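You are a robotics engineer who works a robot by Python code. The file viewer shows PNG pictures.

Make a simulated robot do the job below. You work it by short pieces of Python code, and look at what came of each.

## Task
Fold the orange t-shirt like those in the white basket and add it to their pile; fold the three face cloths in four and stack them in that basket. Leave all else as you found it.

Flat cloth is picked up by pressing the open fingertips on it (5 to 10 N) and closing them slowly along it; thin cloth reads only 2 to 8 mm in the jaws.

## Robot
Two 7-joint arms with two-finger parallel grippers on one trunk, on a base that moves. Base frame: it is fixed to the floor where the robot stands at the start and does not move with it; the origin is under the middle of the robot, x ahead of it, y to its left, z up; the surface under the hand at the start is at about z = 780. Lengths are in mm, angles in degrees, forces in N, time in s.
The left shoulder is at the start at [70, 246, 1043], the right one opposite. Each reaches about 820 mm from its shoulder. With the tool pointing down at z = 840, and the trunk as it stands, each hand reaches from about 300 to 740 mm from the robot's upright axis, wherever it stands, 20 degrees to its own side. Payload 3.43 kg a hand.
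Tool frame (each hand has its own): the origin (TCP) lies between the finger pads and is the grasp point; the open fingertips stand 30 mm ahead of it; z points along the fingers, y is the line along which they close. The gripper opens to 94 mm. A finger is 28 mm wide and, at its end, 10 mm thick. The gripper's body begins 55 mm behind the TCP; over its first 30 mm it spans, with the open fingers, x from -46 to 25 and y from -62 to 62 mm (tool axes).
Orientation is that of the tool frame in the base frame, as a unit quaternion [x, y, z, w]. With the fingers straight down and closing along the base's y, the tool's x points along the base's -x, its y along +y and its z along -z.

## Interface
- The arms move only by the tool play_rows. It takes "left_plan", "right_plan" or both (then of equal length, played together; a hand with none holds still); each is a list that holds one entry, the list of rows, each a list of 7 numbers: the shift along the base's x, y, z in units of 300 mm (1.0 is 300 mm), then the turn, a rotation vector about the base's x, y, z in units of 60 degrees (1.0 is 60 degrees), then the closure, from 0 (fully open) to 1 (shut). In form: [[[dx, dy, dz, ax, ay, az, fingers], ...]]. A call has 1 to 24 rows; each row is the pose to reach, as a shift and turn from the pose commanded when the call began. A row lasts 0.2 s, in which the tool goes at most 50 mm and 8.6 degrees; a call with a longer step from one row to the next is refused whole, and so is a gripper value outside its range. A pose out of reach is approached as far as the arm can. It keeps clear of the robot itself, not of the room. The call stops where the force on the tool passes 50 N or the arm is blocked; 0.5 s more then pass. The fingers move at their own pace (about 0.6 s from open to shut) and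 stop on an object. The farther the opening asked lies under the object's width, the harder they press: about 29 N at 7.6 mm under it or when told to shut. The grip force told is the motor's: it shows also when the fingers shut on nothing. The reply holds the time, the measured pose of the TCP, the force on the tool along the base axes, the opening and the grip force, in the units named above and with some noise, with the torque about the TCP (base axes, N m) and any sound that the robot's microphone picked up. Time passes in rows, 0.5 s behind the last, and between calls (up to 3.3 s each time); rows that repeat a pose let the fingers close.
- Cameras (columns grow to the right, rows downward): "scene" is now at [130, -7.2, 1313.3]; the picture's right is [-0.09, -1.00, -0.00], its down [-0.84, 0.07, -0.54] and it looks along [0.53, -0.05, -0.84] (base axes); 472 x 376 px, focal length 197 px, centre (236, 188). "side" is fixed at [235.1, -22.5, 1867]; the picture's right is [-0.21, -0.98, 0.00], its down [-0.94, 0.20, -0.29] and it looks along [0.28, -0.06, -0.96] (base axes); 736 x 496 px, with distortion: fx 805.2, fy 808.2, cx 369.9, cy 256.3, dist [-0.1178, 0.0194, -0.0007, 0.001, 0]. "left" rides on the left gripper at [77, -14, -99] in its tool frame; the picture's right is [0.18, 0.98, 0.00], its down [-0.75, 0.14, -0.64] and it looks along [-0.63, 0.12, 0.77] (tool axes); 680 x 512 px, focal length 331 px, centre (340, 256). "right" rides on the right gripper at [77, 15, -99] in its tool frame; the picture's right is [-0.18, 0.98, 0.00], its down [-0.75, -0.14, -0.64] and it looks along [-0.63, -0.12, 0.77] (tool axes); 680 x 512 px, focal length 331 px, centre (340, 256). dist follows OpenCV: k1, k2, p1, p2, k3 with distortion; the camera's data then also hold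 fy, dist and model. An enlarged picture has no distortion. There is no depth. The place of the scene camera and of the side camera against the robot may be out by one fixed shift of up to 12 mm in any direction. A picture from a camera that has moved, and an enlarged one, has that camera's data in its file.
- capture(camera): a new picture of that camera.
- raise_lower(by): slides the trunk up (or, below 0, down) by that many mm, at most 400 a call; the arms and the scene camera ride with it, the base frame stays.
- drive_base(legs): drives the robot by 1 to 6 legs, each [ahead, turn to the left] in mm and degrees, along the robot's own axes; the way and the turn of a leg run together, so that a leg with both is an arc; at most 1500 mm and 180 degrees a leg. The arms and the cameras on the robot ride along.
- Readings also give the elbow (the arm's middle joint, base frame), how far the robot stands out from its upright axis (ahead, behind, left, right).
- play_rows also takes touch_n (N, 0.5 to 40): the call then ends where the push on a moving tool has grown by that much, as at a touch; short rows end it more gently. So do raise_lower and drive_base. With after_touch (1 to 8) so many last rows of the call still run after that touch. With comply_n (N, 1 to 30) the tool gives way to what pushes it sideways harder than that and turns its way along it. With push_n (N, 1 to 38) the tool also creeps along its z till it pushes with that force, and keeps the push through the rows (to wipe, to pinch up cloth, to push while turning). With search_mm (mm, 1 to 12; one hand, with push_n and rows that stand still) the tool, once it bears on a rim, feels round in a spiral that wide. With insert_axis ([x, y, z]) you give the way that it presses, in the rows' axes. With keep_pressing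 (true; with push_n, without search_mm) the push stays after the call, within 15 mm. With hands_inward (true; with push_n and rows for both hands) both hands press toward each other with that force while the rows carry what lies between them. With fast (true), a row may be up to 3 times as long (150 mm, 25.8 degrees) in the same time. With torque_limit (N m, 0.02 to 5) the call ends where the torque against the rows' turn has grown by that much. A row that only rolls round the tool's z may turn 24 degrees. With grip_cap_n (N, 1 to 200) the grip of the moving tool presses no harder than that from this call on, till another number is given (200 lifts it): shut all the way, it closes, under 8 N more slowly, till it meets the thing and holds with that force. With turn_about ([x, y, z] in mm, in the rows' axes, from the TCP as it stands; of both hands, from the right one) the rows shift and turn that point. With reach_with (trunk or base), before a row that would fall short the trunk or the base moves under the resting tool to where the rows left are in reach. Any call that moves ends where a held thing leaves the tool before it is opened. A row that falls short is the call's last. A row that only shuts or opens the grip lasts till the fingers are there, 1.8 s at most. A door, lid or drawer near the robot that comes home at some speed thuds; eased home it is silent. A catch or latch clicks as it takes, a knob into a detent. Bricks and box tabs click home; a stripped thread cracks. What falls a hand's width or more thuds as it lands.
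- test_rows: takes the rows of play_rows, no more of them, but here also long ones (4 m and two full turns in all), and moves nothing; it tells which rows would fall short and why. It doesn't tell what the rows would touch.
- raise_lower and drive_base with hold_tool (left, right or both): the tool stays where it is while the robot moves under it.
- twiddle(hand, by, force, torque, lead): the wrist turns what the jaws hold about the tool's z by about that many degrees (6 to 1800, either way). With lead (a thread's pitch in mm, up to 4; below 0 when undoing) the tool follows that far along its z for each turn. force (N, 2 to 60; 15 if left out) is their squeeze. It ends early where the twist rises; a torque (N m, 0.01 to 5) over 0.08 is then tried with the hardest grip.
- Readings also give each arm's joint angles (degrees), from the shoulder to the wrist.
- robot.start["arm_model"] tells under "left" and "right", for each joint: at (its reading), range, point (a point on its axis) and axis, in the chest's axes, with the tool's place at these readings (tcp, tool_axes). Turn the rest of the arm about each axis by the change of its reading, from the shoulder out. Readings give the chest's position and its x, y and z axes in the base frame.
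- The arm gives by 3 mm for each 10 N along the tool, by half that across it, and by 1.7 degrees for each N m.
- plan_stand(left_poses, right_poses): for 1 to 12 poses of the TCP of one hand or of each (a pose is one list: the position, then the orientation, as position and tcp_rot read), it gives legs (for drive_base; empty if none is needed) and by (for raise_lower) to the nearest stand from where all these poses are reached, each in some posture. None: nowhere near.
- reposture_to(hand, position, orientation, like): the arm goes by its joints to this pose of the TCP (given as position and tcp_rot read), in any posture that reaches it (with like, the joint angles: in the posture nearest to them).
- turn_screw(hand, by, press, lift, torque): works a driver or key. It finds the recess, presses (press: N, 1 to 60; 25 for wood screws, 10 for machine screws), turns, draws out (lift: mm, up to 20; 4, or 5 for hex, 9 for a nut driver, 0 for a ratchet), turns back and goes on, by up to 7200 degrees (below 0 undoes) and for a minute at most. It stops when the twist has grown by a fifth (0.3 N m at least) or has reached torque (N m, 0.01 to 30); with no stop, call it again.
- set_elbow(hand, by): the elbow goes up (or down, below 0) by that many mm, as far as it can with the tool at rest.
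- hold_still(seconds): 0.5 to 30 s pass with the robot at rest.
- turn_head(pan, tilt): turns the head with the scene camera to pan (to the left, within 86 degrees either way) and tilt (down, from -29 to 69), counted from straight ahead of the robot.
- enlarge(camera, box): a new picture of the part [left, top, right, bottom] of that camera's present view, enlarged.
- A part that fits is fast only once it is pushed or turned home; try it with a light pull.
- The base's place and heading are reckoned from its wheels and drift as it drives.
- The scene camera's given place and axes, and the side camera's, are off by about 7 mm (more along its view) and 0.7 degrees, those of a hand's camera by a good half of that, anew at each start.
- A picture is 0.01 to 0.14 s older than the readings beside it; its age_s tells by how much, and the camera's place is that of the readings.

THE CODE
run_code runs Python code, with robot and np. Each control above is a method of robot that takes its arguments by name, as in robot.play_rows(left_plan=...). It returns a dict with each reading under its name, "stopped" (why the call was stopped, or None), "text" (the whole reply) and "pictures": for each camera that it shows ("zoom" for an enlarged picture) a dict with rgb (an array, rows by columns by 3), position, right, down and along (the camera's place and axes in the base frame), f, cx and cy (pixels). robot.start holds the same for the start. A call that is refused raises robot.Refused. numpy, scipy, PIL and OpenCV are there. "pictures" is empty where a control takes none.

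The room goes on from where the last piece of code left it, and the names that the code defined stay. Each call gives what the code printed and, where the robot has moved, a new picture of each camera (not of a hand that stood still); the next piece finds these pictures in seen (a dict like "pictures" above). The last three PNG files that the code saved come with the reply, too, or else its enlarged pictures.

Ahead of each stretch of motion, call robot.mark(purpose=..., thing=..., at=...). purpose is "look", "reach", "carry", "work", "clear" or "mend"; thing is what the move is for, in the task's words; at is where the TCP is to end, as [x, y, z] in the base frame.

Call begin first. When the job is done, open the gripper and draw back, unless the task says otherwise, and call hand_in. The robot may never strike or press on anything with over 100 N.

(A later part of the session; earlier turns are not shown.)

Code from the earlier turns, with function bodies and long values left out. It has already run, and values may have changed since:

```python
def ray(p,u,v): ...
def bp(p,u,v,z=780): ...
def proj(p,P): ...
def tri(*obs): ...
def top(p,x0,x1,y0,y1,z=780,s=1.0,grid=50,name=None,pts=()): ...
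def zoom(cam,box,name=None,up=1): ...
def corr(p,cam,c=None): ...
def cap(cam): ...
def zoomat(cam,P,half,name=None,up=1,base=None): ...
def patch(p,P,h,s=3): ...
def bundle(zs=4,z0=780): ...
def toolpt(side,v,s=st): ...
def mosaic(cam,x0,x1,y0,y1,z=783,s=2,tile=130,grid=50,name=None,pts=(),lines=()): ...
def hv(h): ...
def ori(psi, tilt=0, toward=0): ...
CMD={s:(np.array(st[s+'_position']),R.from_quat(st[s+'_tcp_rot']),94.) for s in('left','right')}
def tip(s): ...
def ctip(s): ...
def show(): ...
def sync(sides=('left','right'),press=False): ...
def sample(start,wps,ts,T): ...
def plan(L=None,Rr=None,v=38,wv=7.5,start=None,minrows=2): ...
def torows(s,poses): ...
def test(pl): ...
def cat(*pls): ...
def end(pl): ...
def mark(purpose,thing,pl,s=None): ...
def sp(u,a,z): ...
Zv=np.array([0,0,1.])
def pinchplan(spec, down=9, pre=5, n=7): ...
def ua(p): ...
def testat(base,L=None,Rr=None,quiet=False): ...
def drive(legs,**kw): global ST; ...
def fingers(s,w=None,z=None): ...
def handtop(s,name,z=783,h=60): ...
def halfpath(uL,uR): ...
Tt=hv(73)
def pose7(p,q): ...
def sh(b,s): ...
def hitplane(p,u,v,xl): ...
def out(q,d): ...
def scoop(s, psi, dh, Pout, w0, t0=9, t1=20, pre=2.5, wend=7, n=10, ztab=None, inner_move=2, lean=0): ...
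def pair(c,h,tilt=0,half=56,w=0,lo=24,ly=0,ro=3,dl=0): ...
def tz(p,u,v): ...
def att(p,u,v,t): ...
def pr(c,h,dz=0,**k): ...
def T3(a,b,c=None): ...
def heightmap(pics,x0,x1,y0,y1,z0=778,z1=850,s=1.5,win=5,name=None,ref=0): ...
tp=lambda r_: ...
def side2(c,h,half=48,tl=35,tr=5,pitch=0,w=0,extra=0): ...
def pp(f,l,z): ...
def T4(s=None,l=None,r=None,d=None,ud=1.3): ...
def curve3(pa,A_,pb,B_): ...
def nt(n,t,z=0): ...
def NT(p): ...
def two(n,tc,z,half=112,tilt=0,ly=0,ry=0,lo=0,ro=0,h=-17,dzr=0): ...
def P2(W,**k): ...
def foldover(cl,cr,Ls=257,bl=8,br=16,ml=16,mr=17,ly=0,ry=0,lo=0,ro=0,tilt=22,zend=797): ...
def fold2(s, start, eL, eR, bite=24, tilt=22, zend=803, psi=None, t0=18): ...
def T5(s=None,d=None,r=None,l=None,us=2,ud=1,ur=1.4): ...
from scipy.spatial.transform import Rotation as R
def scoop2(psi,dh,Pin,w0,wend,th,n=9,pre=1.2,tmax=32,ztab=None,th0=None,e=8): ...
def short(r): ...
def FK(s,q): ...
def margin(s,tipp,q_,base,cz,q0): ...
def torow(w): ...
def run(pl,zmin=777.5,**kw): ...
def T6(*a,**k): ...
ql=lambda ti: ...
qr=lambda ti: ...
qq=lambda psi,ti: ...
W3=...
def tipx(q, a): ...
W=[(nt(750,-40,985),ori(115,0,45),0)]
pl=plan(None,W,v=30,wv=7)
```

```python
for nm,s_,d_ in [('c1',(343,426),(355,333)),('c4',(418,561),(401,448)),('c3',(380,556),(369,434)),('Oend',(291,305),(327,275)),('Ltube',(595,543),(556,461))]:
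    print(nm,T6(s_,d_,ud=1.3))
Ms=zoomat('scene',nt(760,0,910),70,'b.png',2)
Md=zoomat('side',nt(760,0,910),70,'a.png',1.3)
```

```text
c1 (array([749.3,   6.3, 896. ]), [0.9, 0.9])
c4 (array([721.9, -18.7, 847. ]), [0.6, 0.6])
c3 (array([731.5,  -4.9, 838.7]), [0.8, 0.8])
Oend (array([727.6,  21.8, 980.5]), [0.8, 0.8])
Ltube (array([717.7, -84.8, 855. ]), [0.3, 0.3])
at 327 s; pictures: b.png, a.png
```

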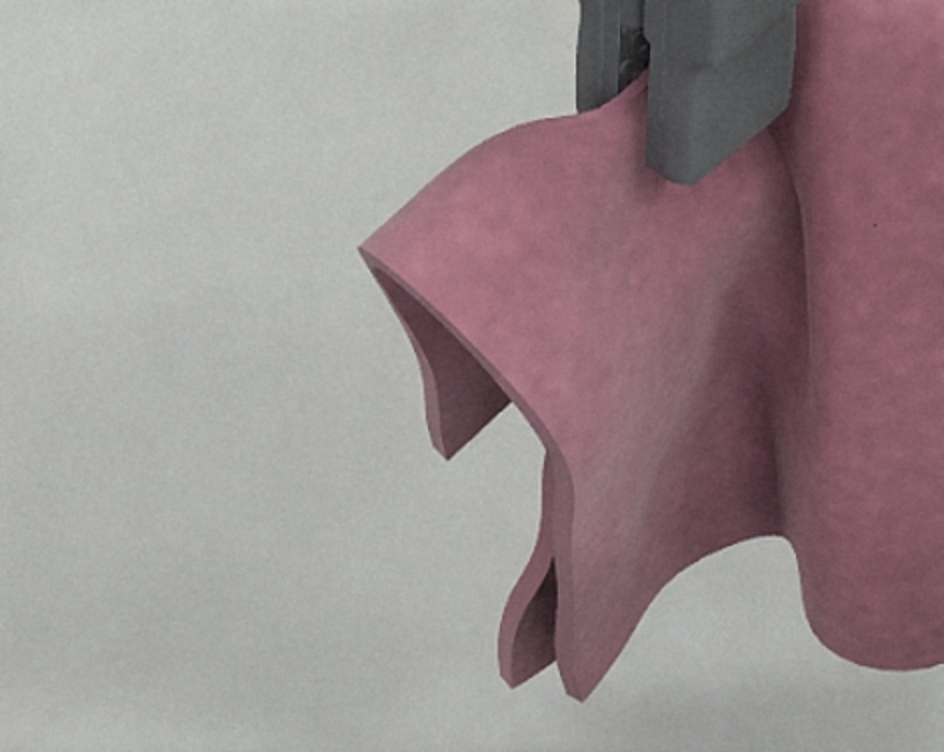

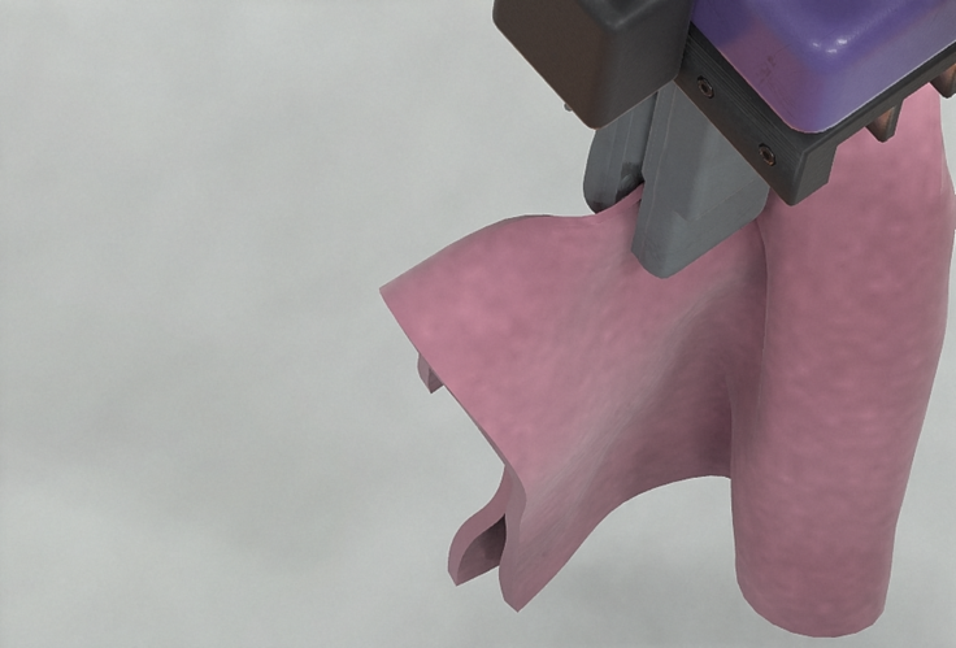

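```python
L=[(nt(815,250,945),ori(-103,42,-95),32),(nt(767,68,985),ori(-100,80,-100),30)]
Rr=[(nt(750,-43,1030),ori(93,0,0),0),(nt(750,-45,1055),ori(80,0,0),0)]
pl=plan(L,Rr,v=36,wv=7)
if short(test(pl))=='ok':
    mark('mend','pink face cloth',pl,'left'); run(pl)
    Ms=zoomat('scene',nt(765,0,975),110,'b.png',2)
    Md=zoomat('side',nt(765,0,975),110,'a.png',1.3)
    Ml=zoom('left',[100,0,600,376],'c.png',1.4)
```

```text
14 rows: every row is in reach
t 330.5 stopped None base [264.5, -40.6, -17.5] chest z 1043.4
  left tip [ 753.1 -158.2  984.7] F [1.5, 1.3, -0.2] w 29.4 g 0.1 q [59.3, 56.7, 122.4, 110.9, -31.8, -46.7, -46.9]
  right tip [ 704.1 -261.7 1056.3] F [-0.6, 0.4, -1.0] w 5.0 g 29.3 q [122.8, 26.0, 85.0, 83.4, -14.8, -128.5, 7.7]
   ["left joints allow a turn about the tool's z of: [140.0, -280.0]", "right joints allow a turn about the tool's z of: [230.0, -210.0]", 'stops so far: 2, the hardest at 63 N']
at 331 s; pictures: scene, right, left, side, b.png, a.png, c.png
```

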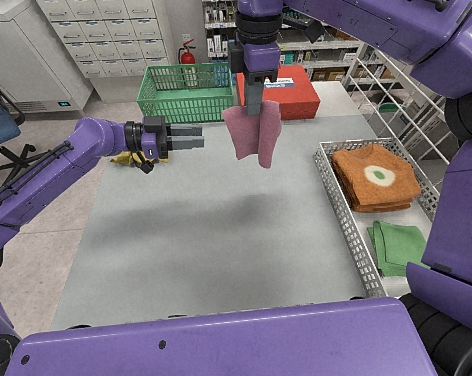

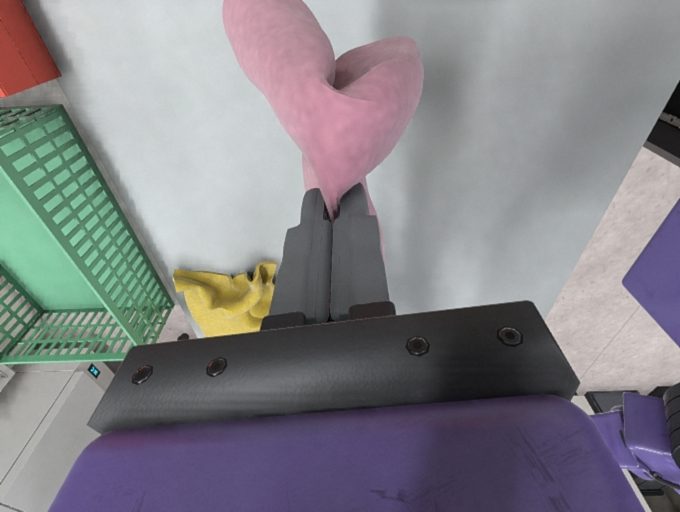

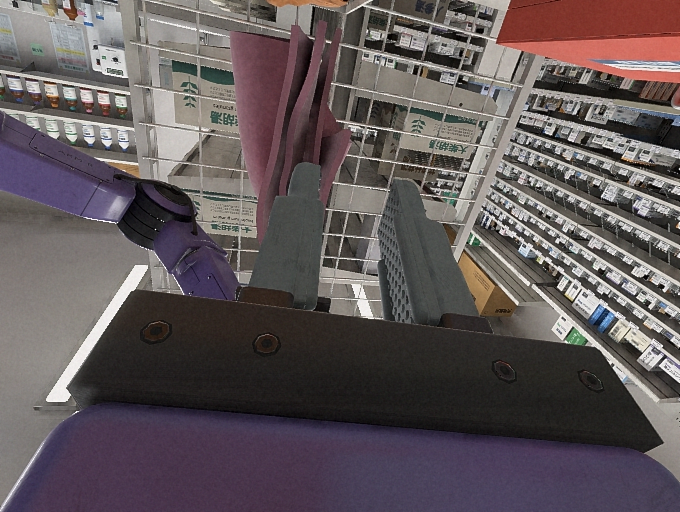

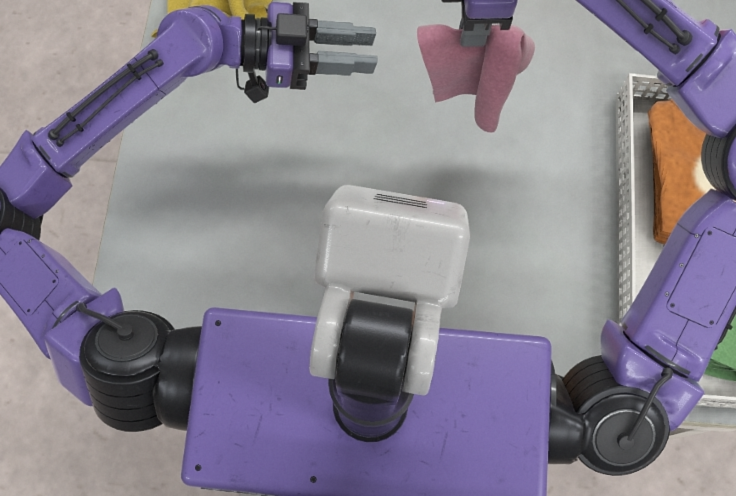

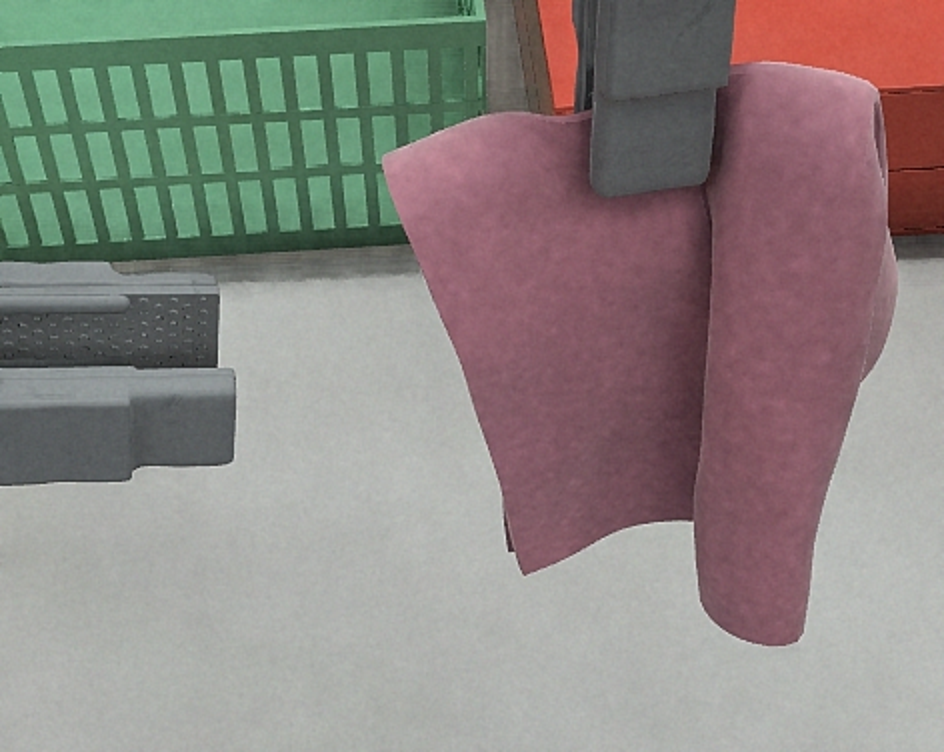

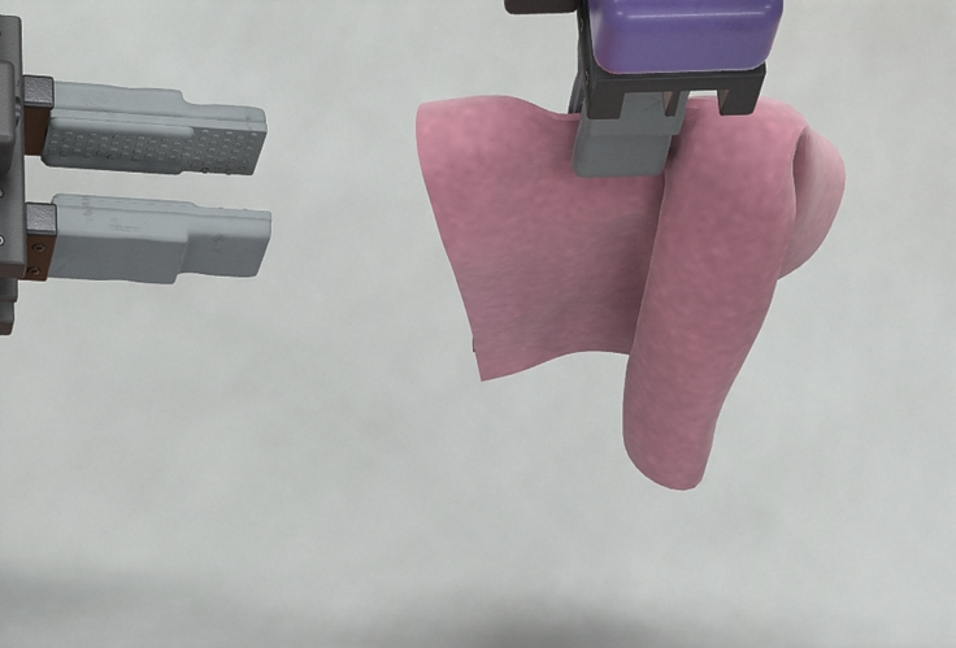

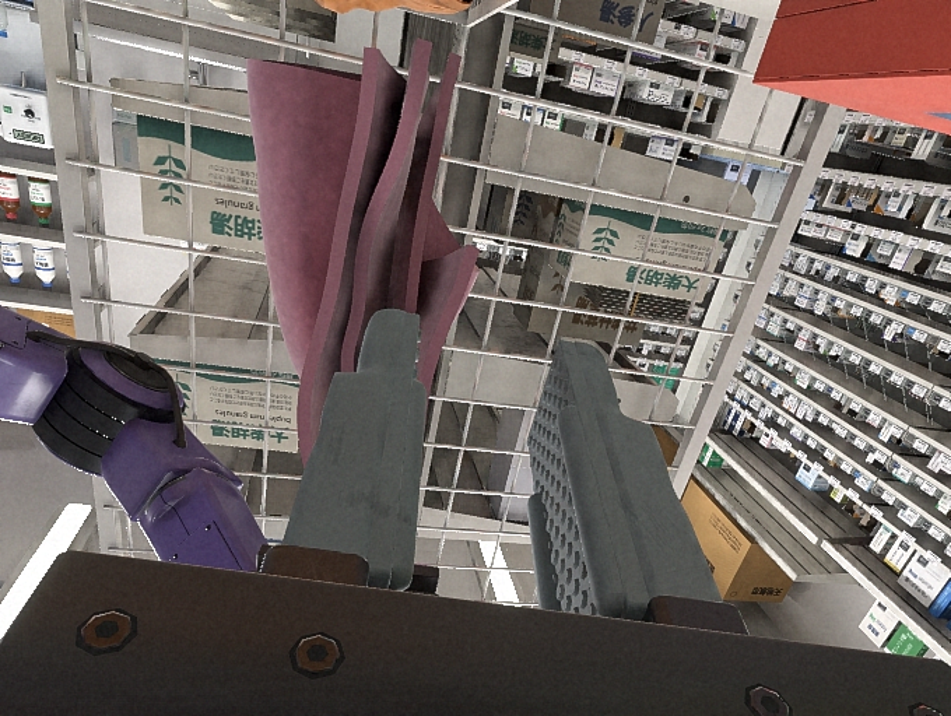

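```python
print('c4',T6((525,573),None,None,(370,48)))
print('c3',T6((509,552),None,None,(422,41)))
Rz=R.from_euler('z',-35,degrees=True)
mv=lambda p: Rz.apply(p-nt(750,-40,985))+nt(750,-45,1055)
o1=mv(np.array(Ms['position'])); p1=mv(nt(749.3,6.3,896)); d1=(p1-o1)/np.linalg.norm(p1-o1)
print(NT(p1),'c4 old',NT(mv(nt(721.9,-18.7,847))))
a0=bp(Ml,470/1.4,248/1.4,950);a1=bp(Ml,470/1.4,248/1.4,990);d2=(a1-a0)/np.linalg.norm(a1-a0)
s_,*_=np.linalg.lstsq(np.c_[d1,-d2],a0-o1,rcond=None); print(NT(o1+s_[0]*d1),NT(a0+s_[1]*d2))
Z=zoom('left',[280,90,390,220],'c.png',1.4)
```

```text
c4 (array([739.6, -12.3, 915.3]), [0.9, 0.9])
c3 (array([753.3,  -8.4, 910.9]), [1.3, 1.3])
[776.   -6.7 966. ] c4 old [739.2 -11.4 917. ]
[777.6  -7.9 963.6] [778.5  -7.7 964.1]
at 331 s; pictures: c.png
```

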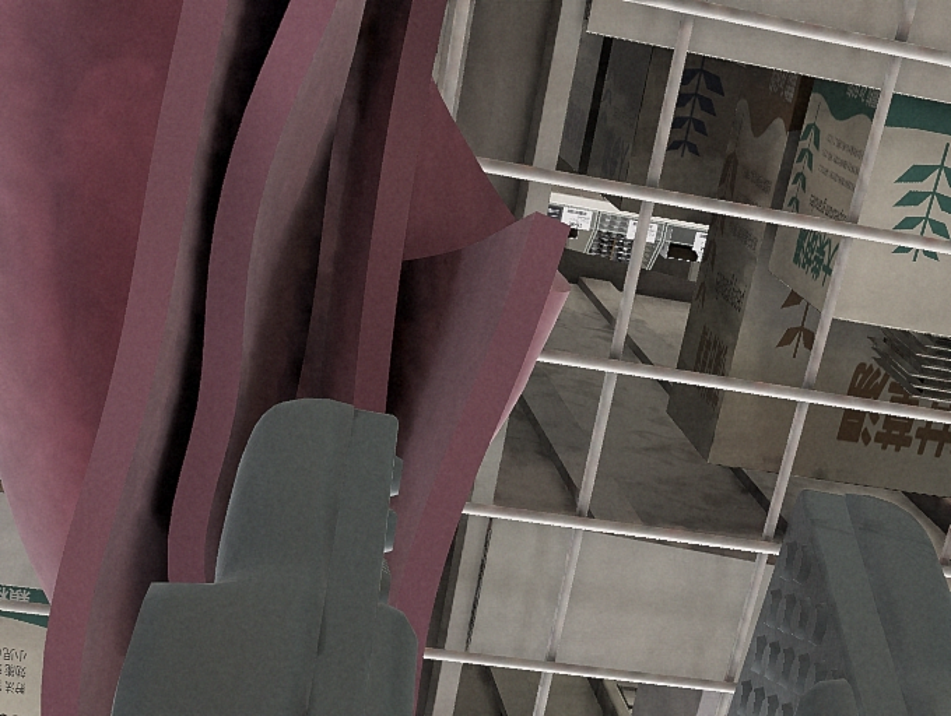

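```python
q=ori(-107,98,-107)
L=[(nt(782,22,975),q,24),(nt(782,-22,980),q,24)]
pl=plan(L,None,v=18,wv=6)
pl=cat(pl,{'left':[torow((nt(779,-22,980),q,10.)),torow((nt(776,-22,980),q,0.)),torow((nt(776,-22,980),q,0.))]})
if short(test(pl))=='ok':
    mark('mend','pink face cloth',pl,'left'); run(pl)
    Ms=zoomat('scene',nt(765,0,975),110,'b.png',2)
    Ml=zoom('left',[200,40,520,280],'c.png',1.4)
```

```text
11 rows: every row is in reach
t 332.9 stopped None base [264.5, -40.6, -17.5] chest z 1043.0
  left tip [ 735.6 -246.6  980. ] F [1.7, 0.6, -0.1] w 0.0 g 21.4 q [51.3, 35.7, 123.8, 97.1, -18.6, -46.8, -70.1]
  right tip [ 704.1 -261.7 1056.3] F [-0.5, 0.3, -0.8] w 5.0 g 29.2 q [122.9, 26.0, 85.0, 83.4, -14.7, -128.6, 7.7]
   ["left joints allow a turn about the tool's z of: [120.0, -290.0]", 'stops so far: 2, the hardest at 63 N']
at 333 s; pictures: scene, left, side, b.png, c.png
```

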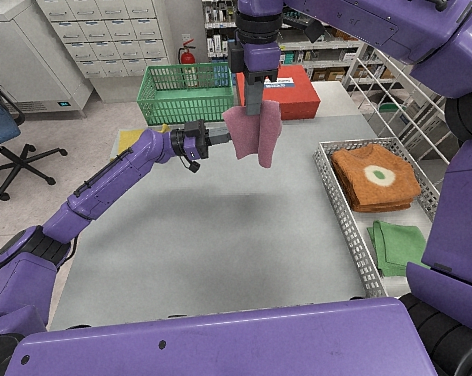

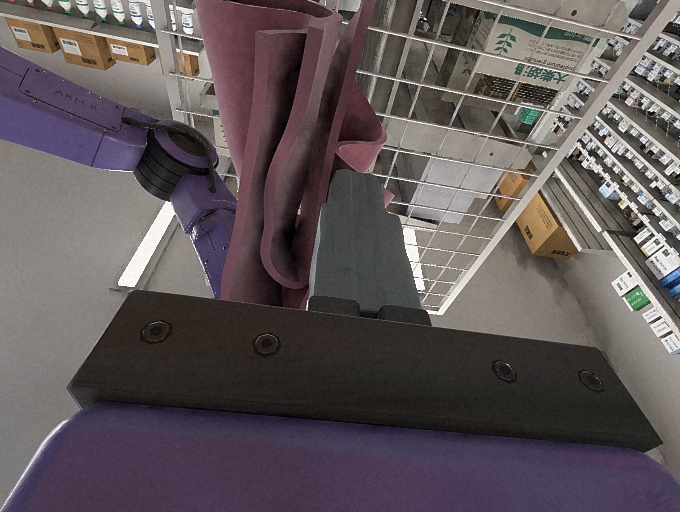

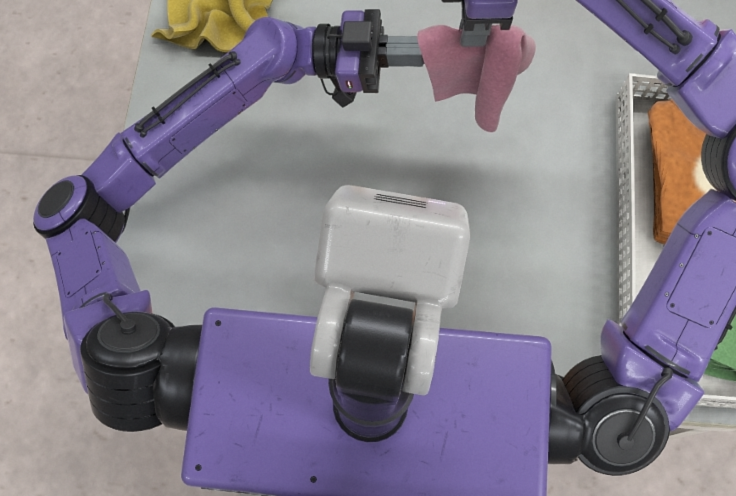

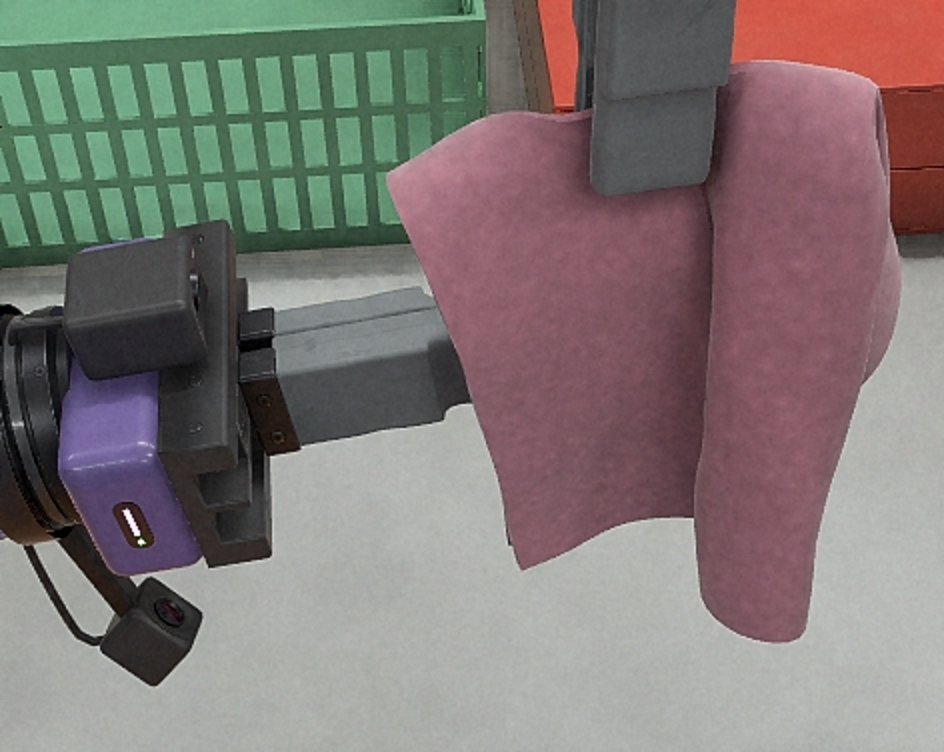

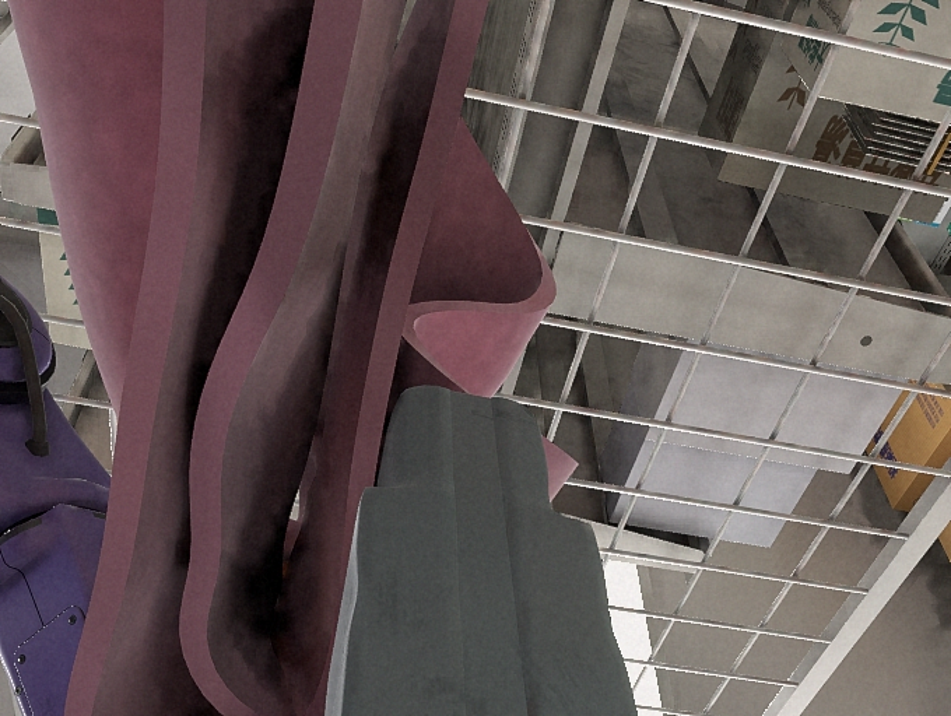

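```python
L=[(nt(777,5,978),q,6),(nt(774,26,974),q,26)]
pl=plan(L,None,v=18,wv=6)
mark('mend','pink face cloth',pl,'left'); run(pl)
Ms=zoomat('scene',nt(765,0,975),110,'b.png',2)
Ml=zoom('left',[170,0,570,320],'c.png',1.4)
```

```text
t 334.6 stopped None base [264.5, -40.6, -17.5] chest z 1043.0
  left tip [ 747.3 -200.7  974. ] F [2.2, 1.5, -0.3] w 26.6 g 0.1 q [48.2, 42.4, 126.8, 99.3, -13.5, -52.0, -70.8]
  right tip [ 704.2 -261.9 1056.2] F [-0.3, 0.0, -1.1] w 5.0 g 28.7 q [122.9, 26.0, 85.0, 83.4, -14.7, -128.6, 7.7]
   ["left joints allow a turn about the tool's z of: [120.0, -290.0]", 'stops so far: 2, the hardest at 63 N']
at 335 s; pictures: scene, left, side, b.png, c.png
```

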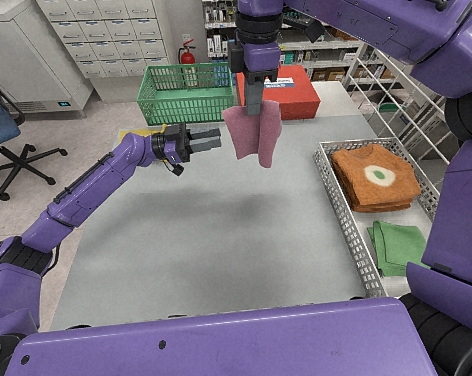

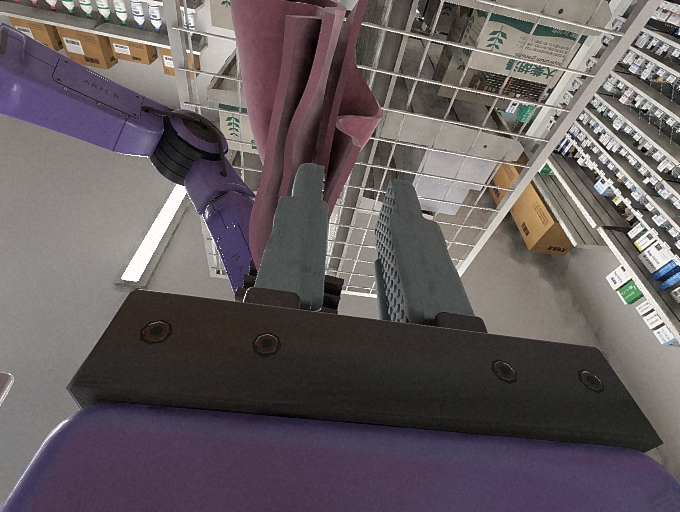

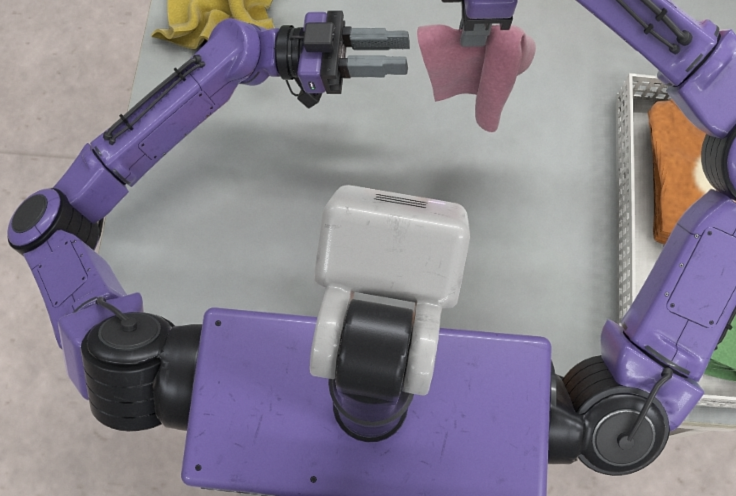

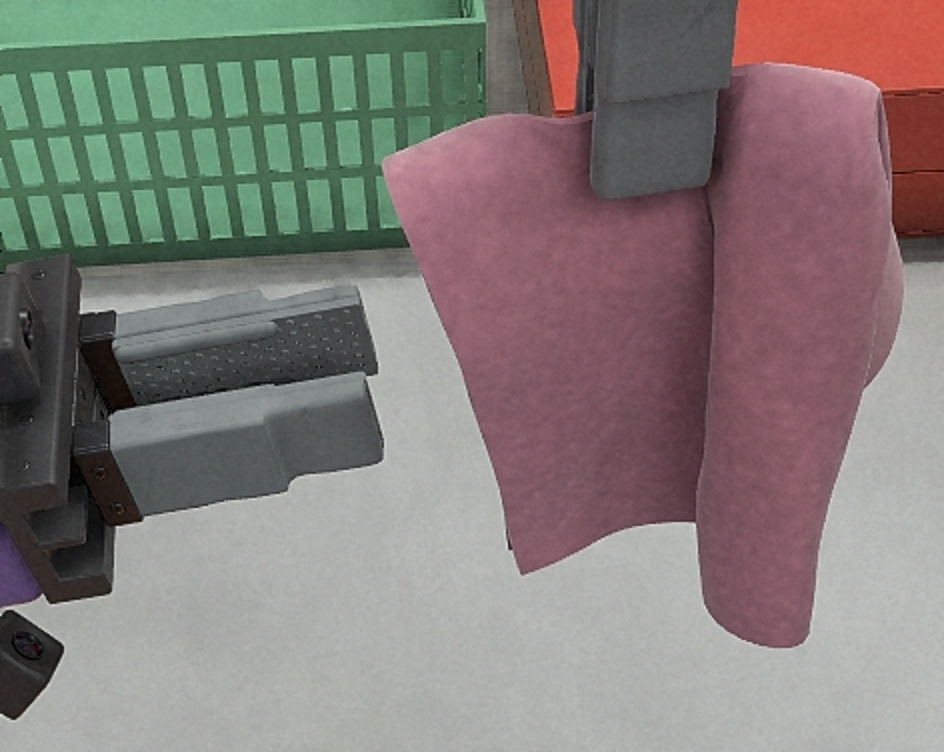

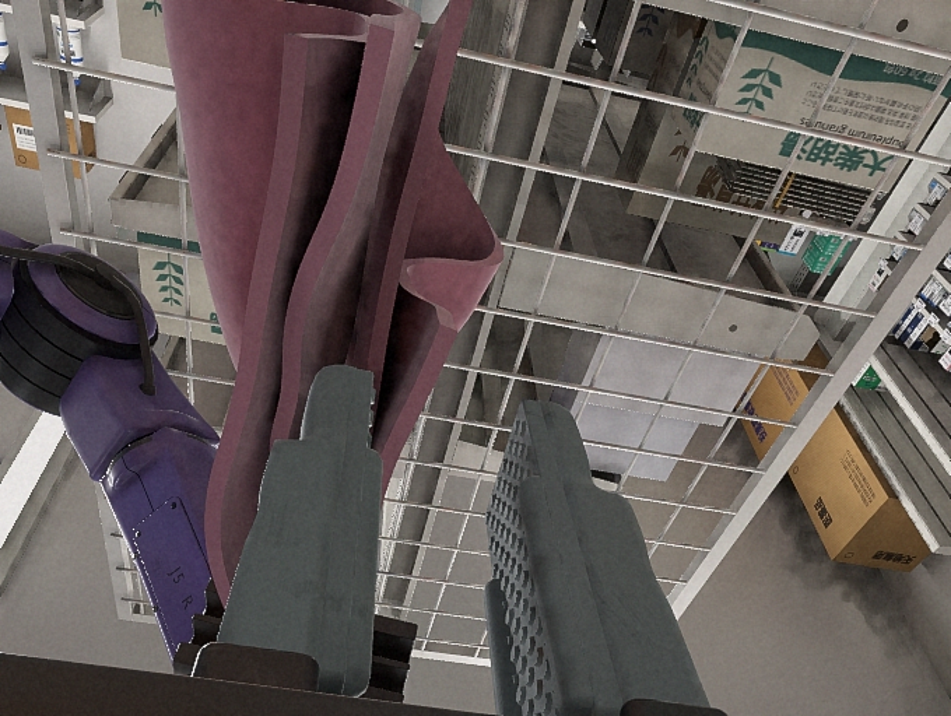

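```python
print('c1',(lambda r:(NT(r[0]),r[1]))(tri((Z,553/1.4,218/1.4),(Ml,449/1.4,328/1.4))))
def at_t(P,u,v,tf):
    a=NT(np.array(P['position']));b=NT(bp(P,u,v,1100.))
    ss=np.linspace(0,3,6000)[:,None];X=a+ss*(b-a)
    i=np.argmin(abs(X[:,1]-tf(X[:,2])));return X[i].round(1)
print('cam',NT(np.array(Ml['position'])))
e1=lambda z:-8+(z-964)*0.30
print('edge1',[at_t(Ml,u/1.4,v/1.4,e1) for u,v in [(449,328),(420,388),(398,435),(385,460)]])
e2=lambda z:-10+(z-912)*0.0
print('edge2',[at_t(Ml,u/1.4,v/1.4,e2) for u,v in [(462,2),(432,110),(400,240),(375,355)]])
print('edge3',[at_t(Ml,u/1.4,v/1.4,e2) for u,v in [(380,28),(360,140),(300,310),(288,420)]])
print('edge4',[at_t(Ml,u/1.4,v/1.4,lambda z:-12+(z-915)*.2) for u,v in [(296,37),(285,160),(255,320),(228,460)]])
for tt in (-20,-28,-36,-44): print('S bend if t',tt,at_t(Ml,405/1.4,275/1.4,lambda z:tt+0*z))
# depth of edge 2 from the two views
A=[(425,0),(397,200),(372,405)]
for a in A:
    best=min(((tri((Z,a[0]/1.4,a[1]/1.4),(Ml,np.interp(v,[2,110,240,355],[462,432,400,375])/1.4,v/1.4)),v) for v in range(0,356,3)),key=lambda r:r[0][1][0])
    print(NT(best[0][0]),best[0][1],best[1])
```

```text
c1 (array([779.9,  -9.4, 963.7]), [0.2, 0.2])
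cam [759.5 145.8 879.2]
edge1 [array([779.5,  -8.3, 963. ]), array([775.6,  -4.1, 977. ]), array([772.5,  -0.6, 988.8]), array([770.5,   1.4, 995.5])]
edge2 [array([768.9,  -9.9, 905. ]), array([767.1, -10. , 921.7]), array([765.4,  -9.9, 946.3]), array([764.1, -10. , 974. ])]
edge3 [array([755.8,  -9.8, 911.1]), array([754.7, -10.1, 929.2]), array([745.9, -10. , 966.1]), array([745. ,  -9.9, 996.8])]
edge4 [array([741.4, -11.7, 915.5]), array([741. ,  -8.2, 934.7]), array([737.2,  -1.9, 965.8]), array([ 732.7,    5.1, 1000.2])]
S bend if t -20 [768.2 -20.  958.4]
S bend if t -28 [768.7 -27.9 962.1]
S bend if t -36 [769.1 -36.  966. ]
S bend if t -44 [769.5 -44.1 969.9]
[769.2 -66.9 947.5] [0.0, 0.0] 153
[766.1 -41.6 969.6] [0.0, 0.0] 276
[766.5 -48.8 997.8] [1.3, 1.3] 354
at 335 s; pictures: none, as the robot has not moved
```

```python
q2=ori(-112,98,-112)
L=[(nt(780,4,971),q2,26),(nt(778,-19,973),q2,26)]
pl=plan(L,None,v=12,wv=6)
pl=cat(pl,{'left':[torow((nt(775,-21,973),q2,12.)),torow((nt(773,-21,973),q2,0.)),torow((nt(773,-21,973),q2,0.))]})
if short(test(pl))=='ok':
    mark('mend','pink face cloth',pl,'left'); run(pl)
    Ml=zoom('left',[200,40,520,280],'c.png',1.4)
```

```text
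9 rows: every row is in reach
t 337.4 stopped None base [264.5, -40.6, -17.5] chest z 1044.5
  left tip [ 732.9 -245.1  973.1] F [1.7, 2.4, 0.0] w 2.6 g 29.3 q [51.5, 33.4, 124.2, 92.6, -15.5, -55.4, -68.7]
  right tip [ 704.2 -261.9 1057. ] F [-0.2, 0.3, -0.4] w 5.0 g 28.6 q [122.8, 26.0, 85.0, 83.5, -14.9, -128.5, 7.7]
   ["left joints allow a turn about the tool's z of: [120.0, -290.0]", 'stops so far: 2, the hardest at 63 N']
at 337 s; pictures: scene, left, side, c.png
```

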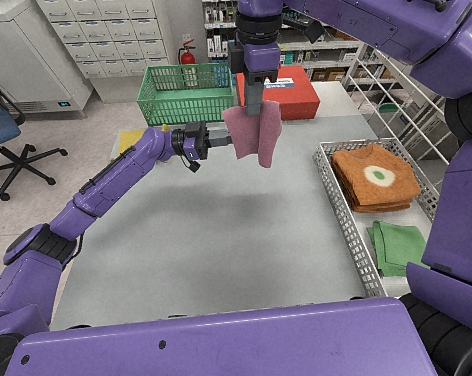

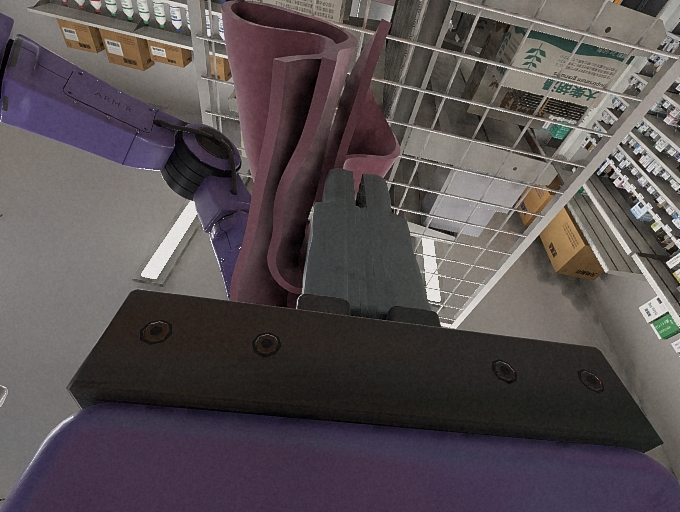

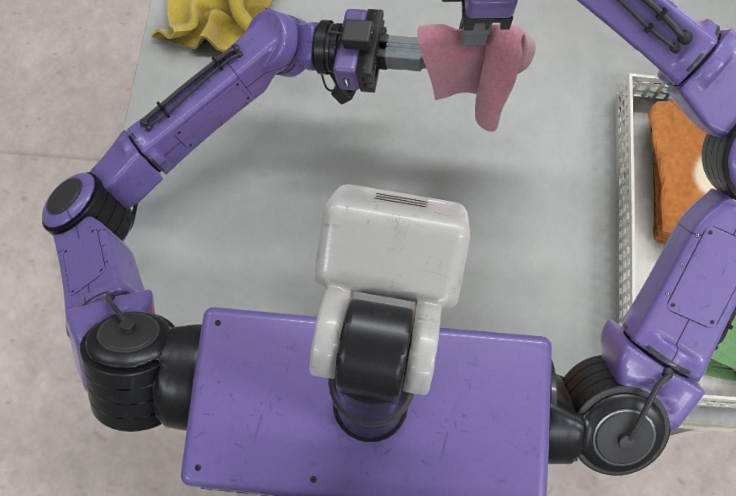

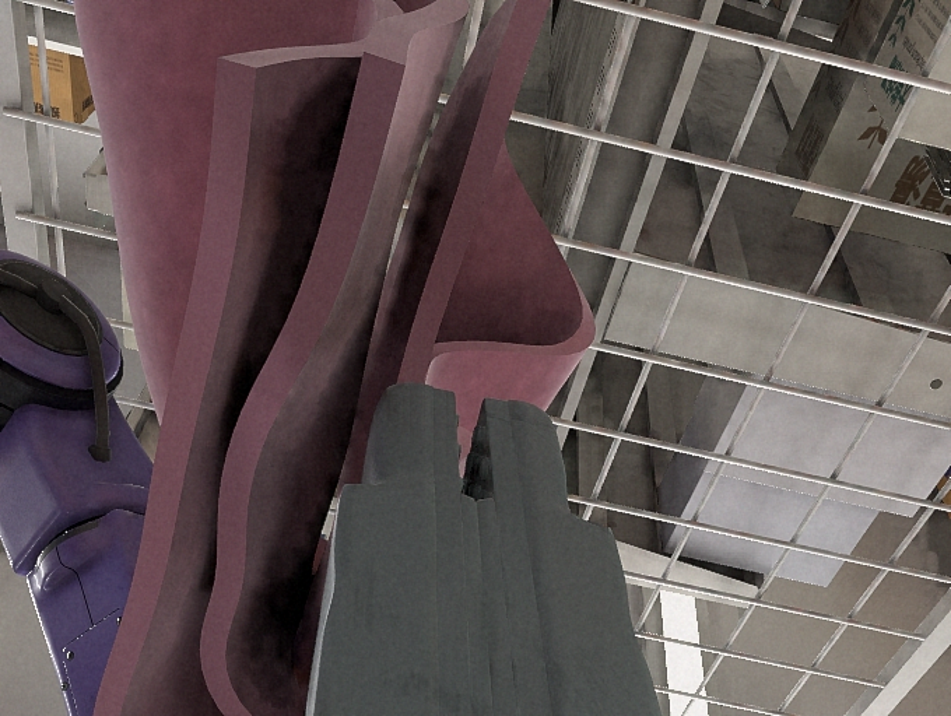

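```python
gr=ctip('right')
pa=plan([(nt(772,15,990),ori(-109,88,-109),0),(nt(765,40,1035),ori(-107,76,-107),0)],[(gr,None,0),(gr-4*Tt,ori(79,5,79),0)],v=22,wv=7)
pb=plan([(nt(758,48,1060),ori(-107,68,-107),0),(nt(740,65,1125),ori(-107,45,-107),0),(nt(725,75,1160),ori(-107,22,-107),0)],
        [(gr-18*Tt+4*Zv,ori(78,14,78),26),(nt(740,-135,1030),ori(75,45,75),30),(nt(725,-150,960),ori(73,70,73),30)],v=30,wv=7,start=end(pa))
pl=cat(pa,pb)
if short(test(pl))=='ok':
    mark('mend','pink face cloth',pl,'left'); run(pl)
    Ms=zoomat('scene',nt(725,40,1000),200,'b.png',2)
    Mr=zoom('right',[0,0,680,512],'c.png',1.4)
    Md=zoomat('side',nt(725,40,1000),170,'a.png',1.3)
```

```text
19 rows: every row is in reach
t 341.9 stopped None base [264.5, -40.6, -17.5] chest z 1044.0
  left tip [ 714.9 -138.7 1159.9] F [0.6, -0.2, -0.8] w 2.6 g 28.8 q [125.5, 28.8, 95.6, 79.2, -8.8, -120.4, 13.4]
  right tip [ 649.3 -355.2  962.4] F [0.1, 0.7, -1.8] w 30.2 g 0.1 q [80.6, 78.6, 99.2, 106.9, -2.6, -76.0, -58.5]
   ["left joints allow a turn about the tool's z of: [230.0, -210.0]", "right joints allow a turn about the tool's z of: [230.0, -120.0]", 'stops so far: 2, the hardest at 63 N']
at 343 s; pictures: scene, right, left, side, b.png, c.png, a.png
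```

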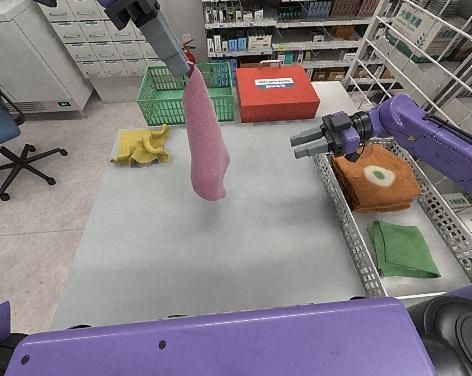

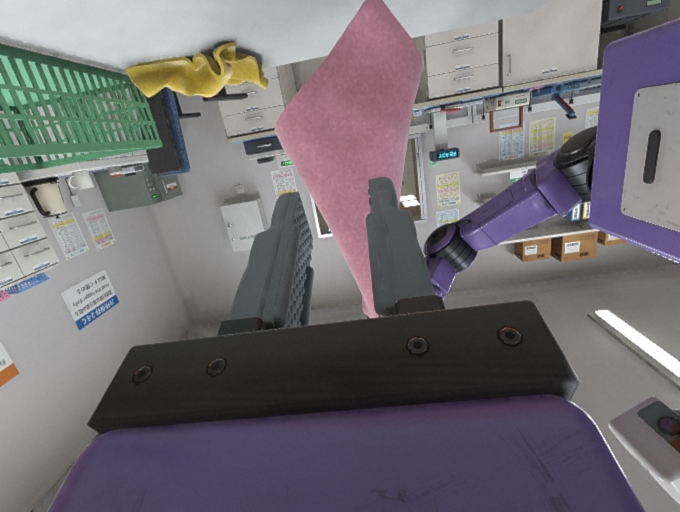

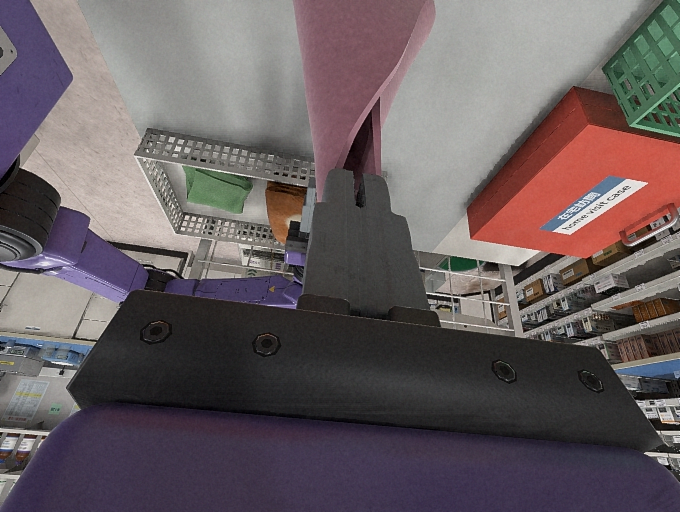

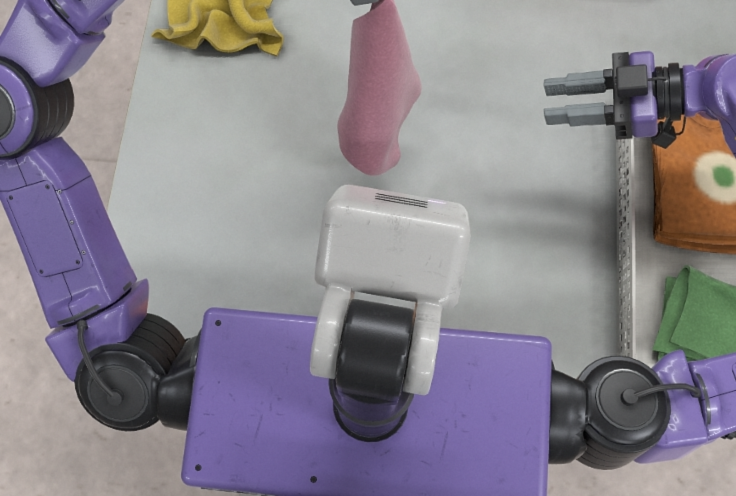

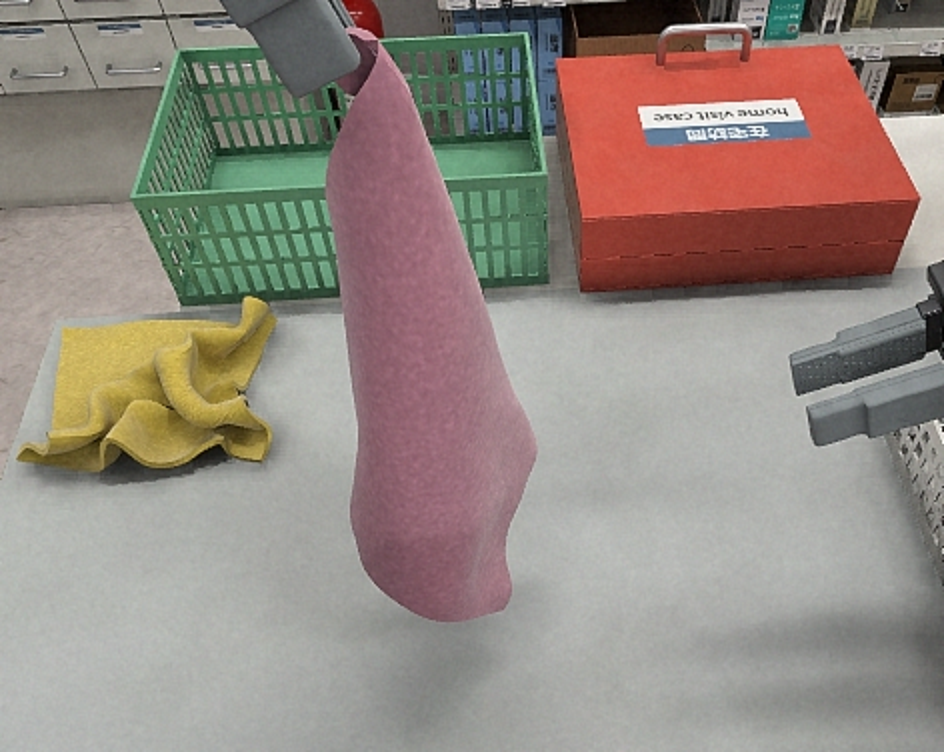

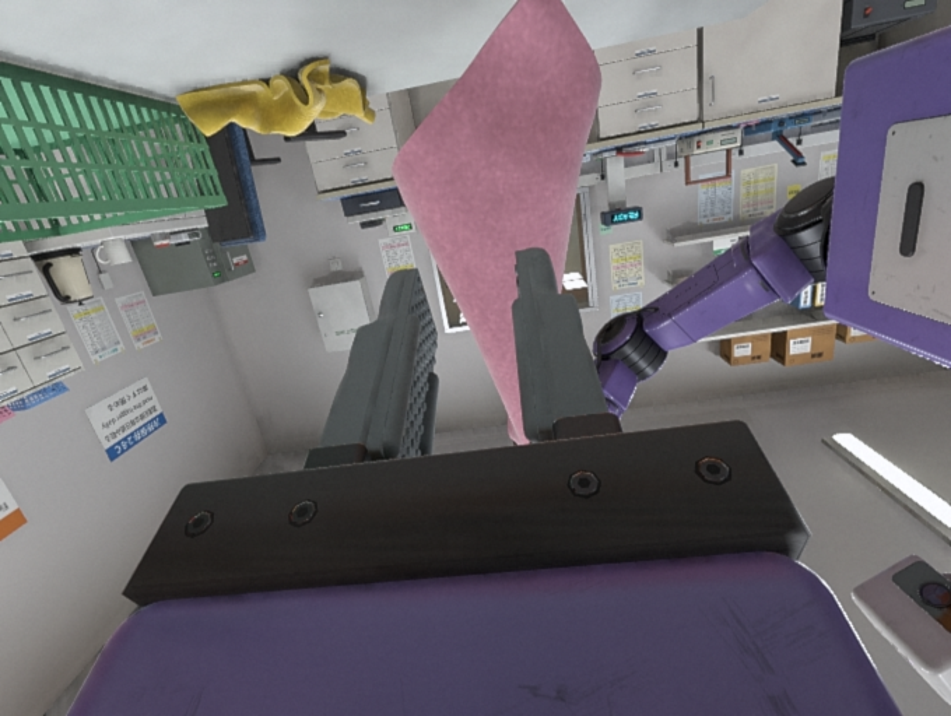

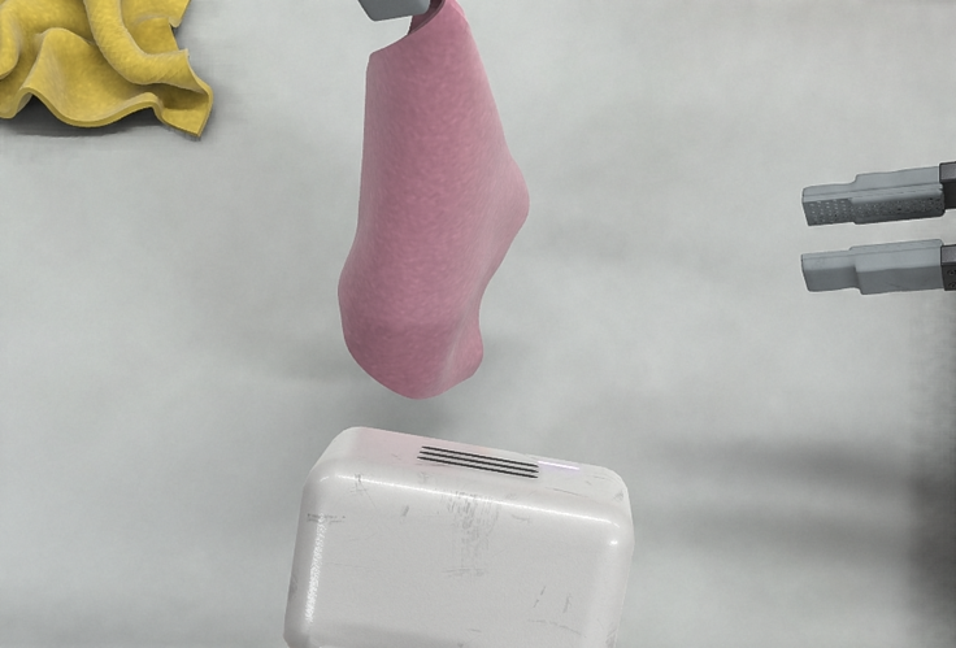

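```python
c=CMD['left']; zt=c[1].as_matrix()[:,2]
angs=[8,26,48,70,92,114,134,150,158]
pl={'left':[(c[0],R.from_rotvec(zt*np.radians(a))*c[1],0.) for a in angs]}
if short(test(pl))=='ok':
    mark('mend','pink face cloth',pl,'left')
    try: run(pl)
    except Exception as e: print('refused',e)
    Ms=zoomat('scene',nt(725,40,1000),200,'b.png',2)
    Mr=zoom('right',[150,0,550,300],'c.png',1.4)
    Md=zoomat('side',nt(725,40,1000),170,'a.png',1.3)
```

```text
9 rows: every row is in reach
t 348.8 stopped None base [264.5, -40.6, -17.5] chest z 1044.3
  left tip [ 715.2 -139.7 1160. ] F [1.0, 0.3, 0.0] w 2.2 g 29.0 q [109.6, 24.3, 118.9, 79.3, -13.2, -138.8, -125.2]
  right tip [ 649.3 -355.7  962.3] F [-0.1, 0.6, -2.1] w 30.2 g 0.0 q [80.6, 78.6, 99.2, 106.8, -2.6, -76.1, -58.5]
   ["left joints allow a turn about the tool's z of: [70.0, -360.0]", 'stops so far: 2, the hardest at 63 N']
at 350 s; pictures: scene, left, side, b.png, c.png, a.png
```

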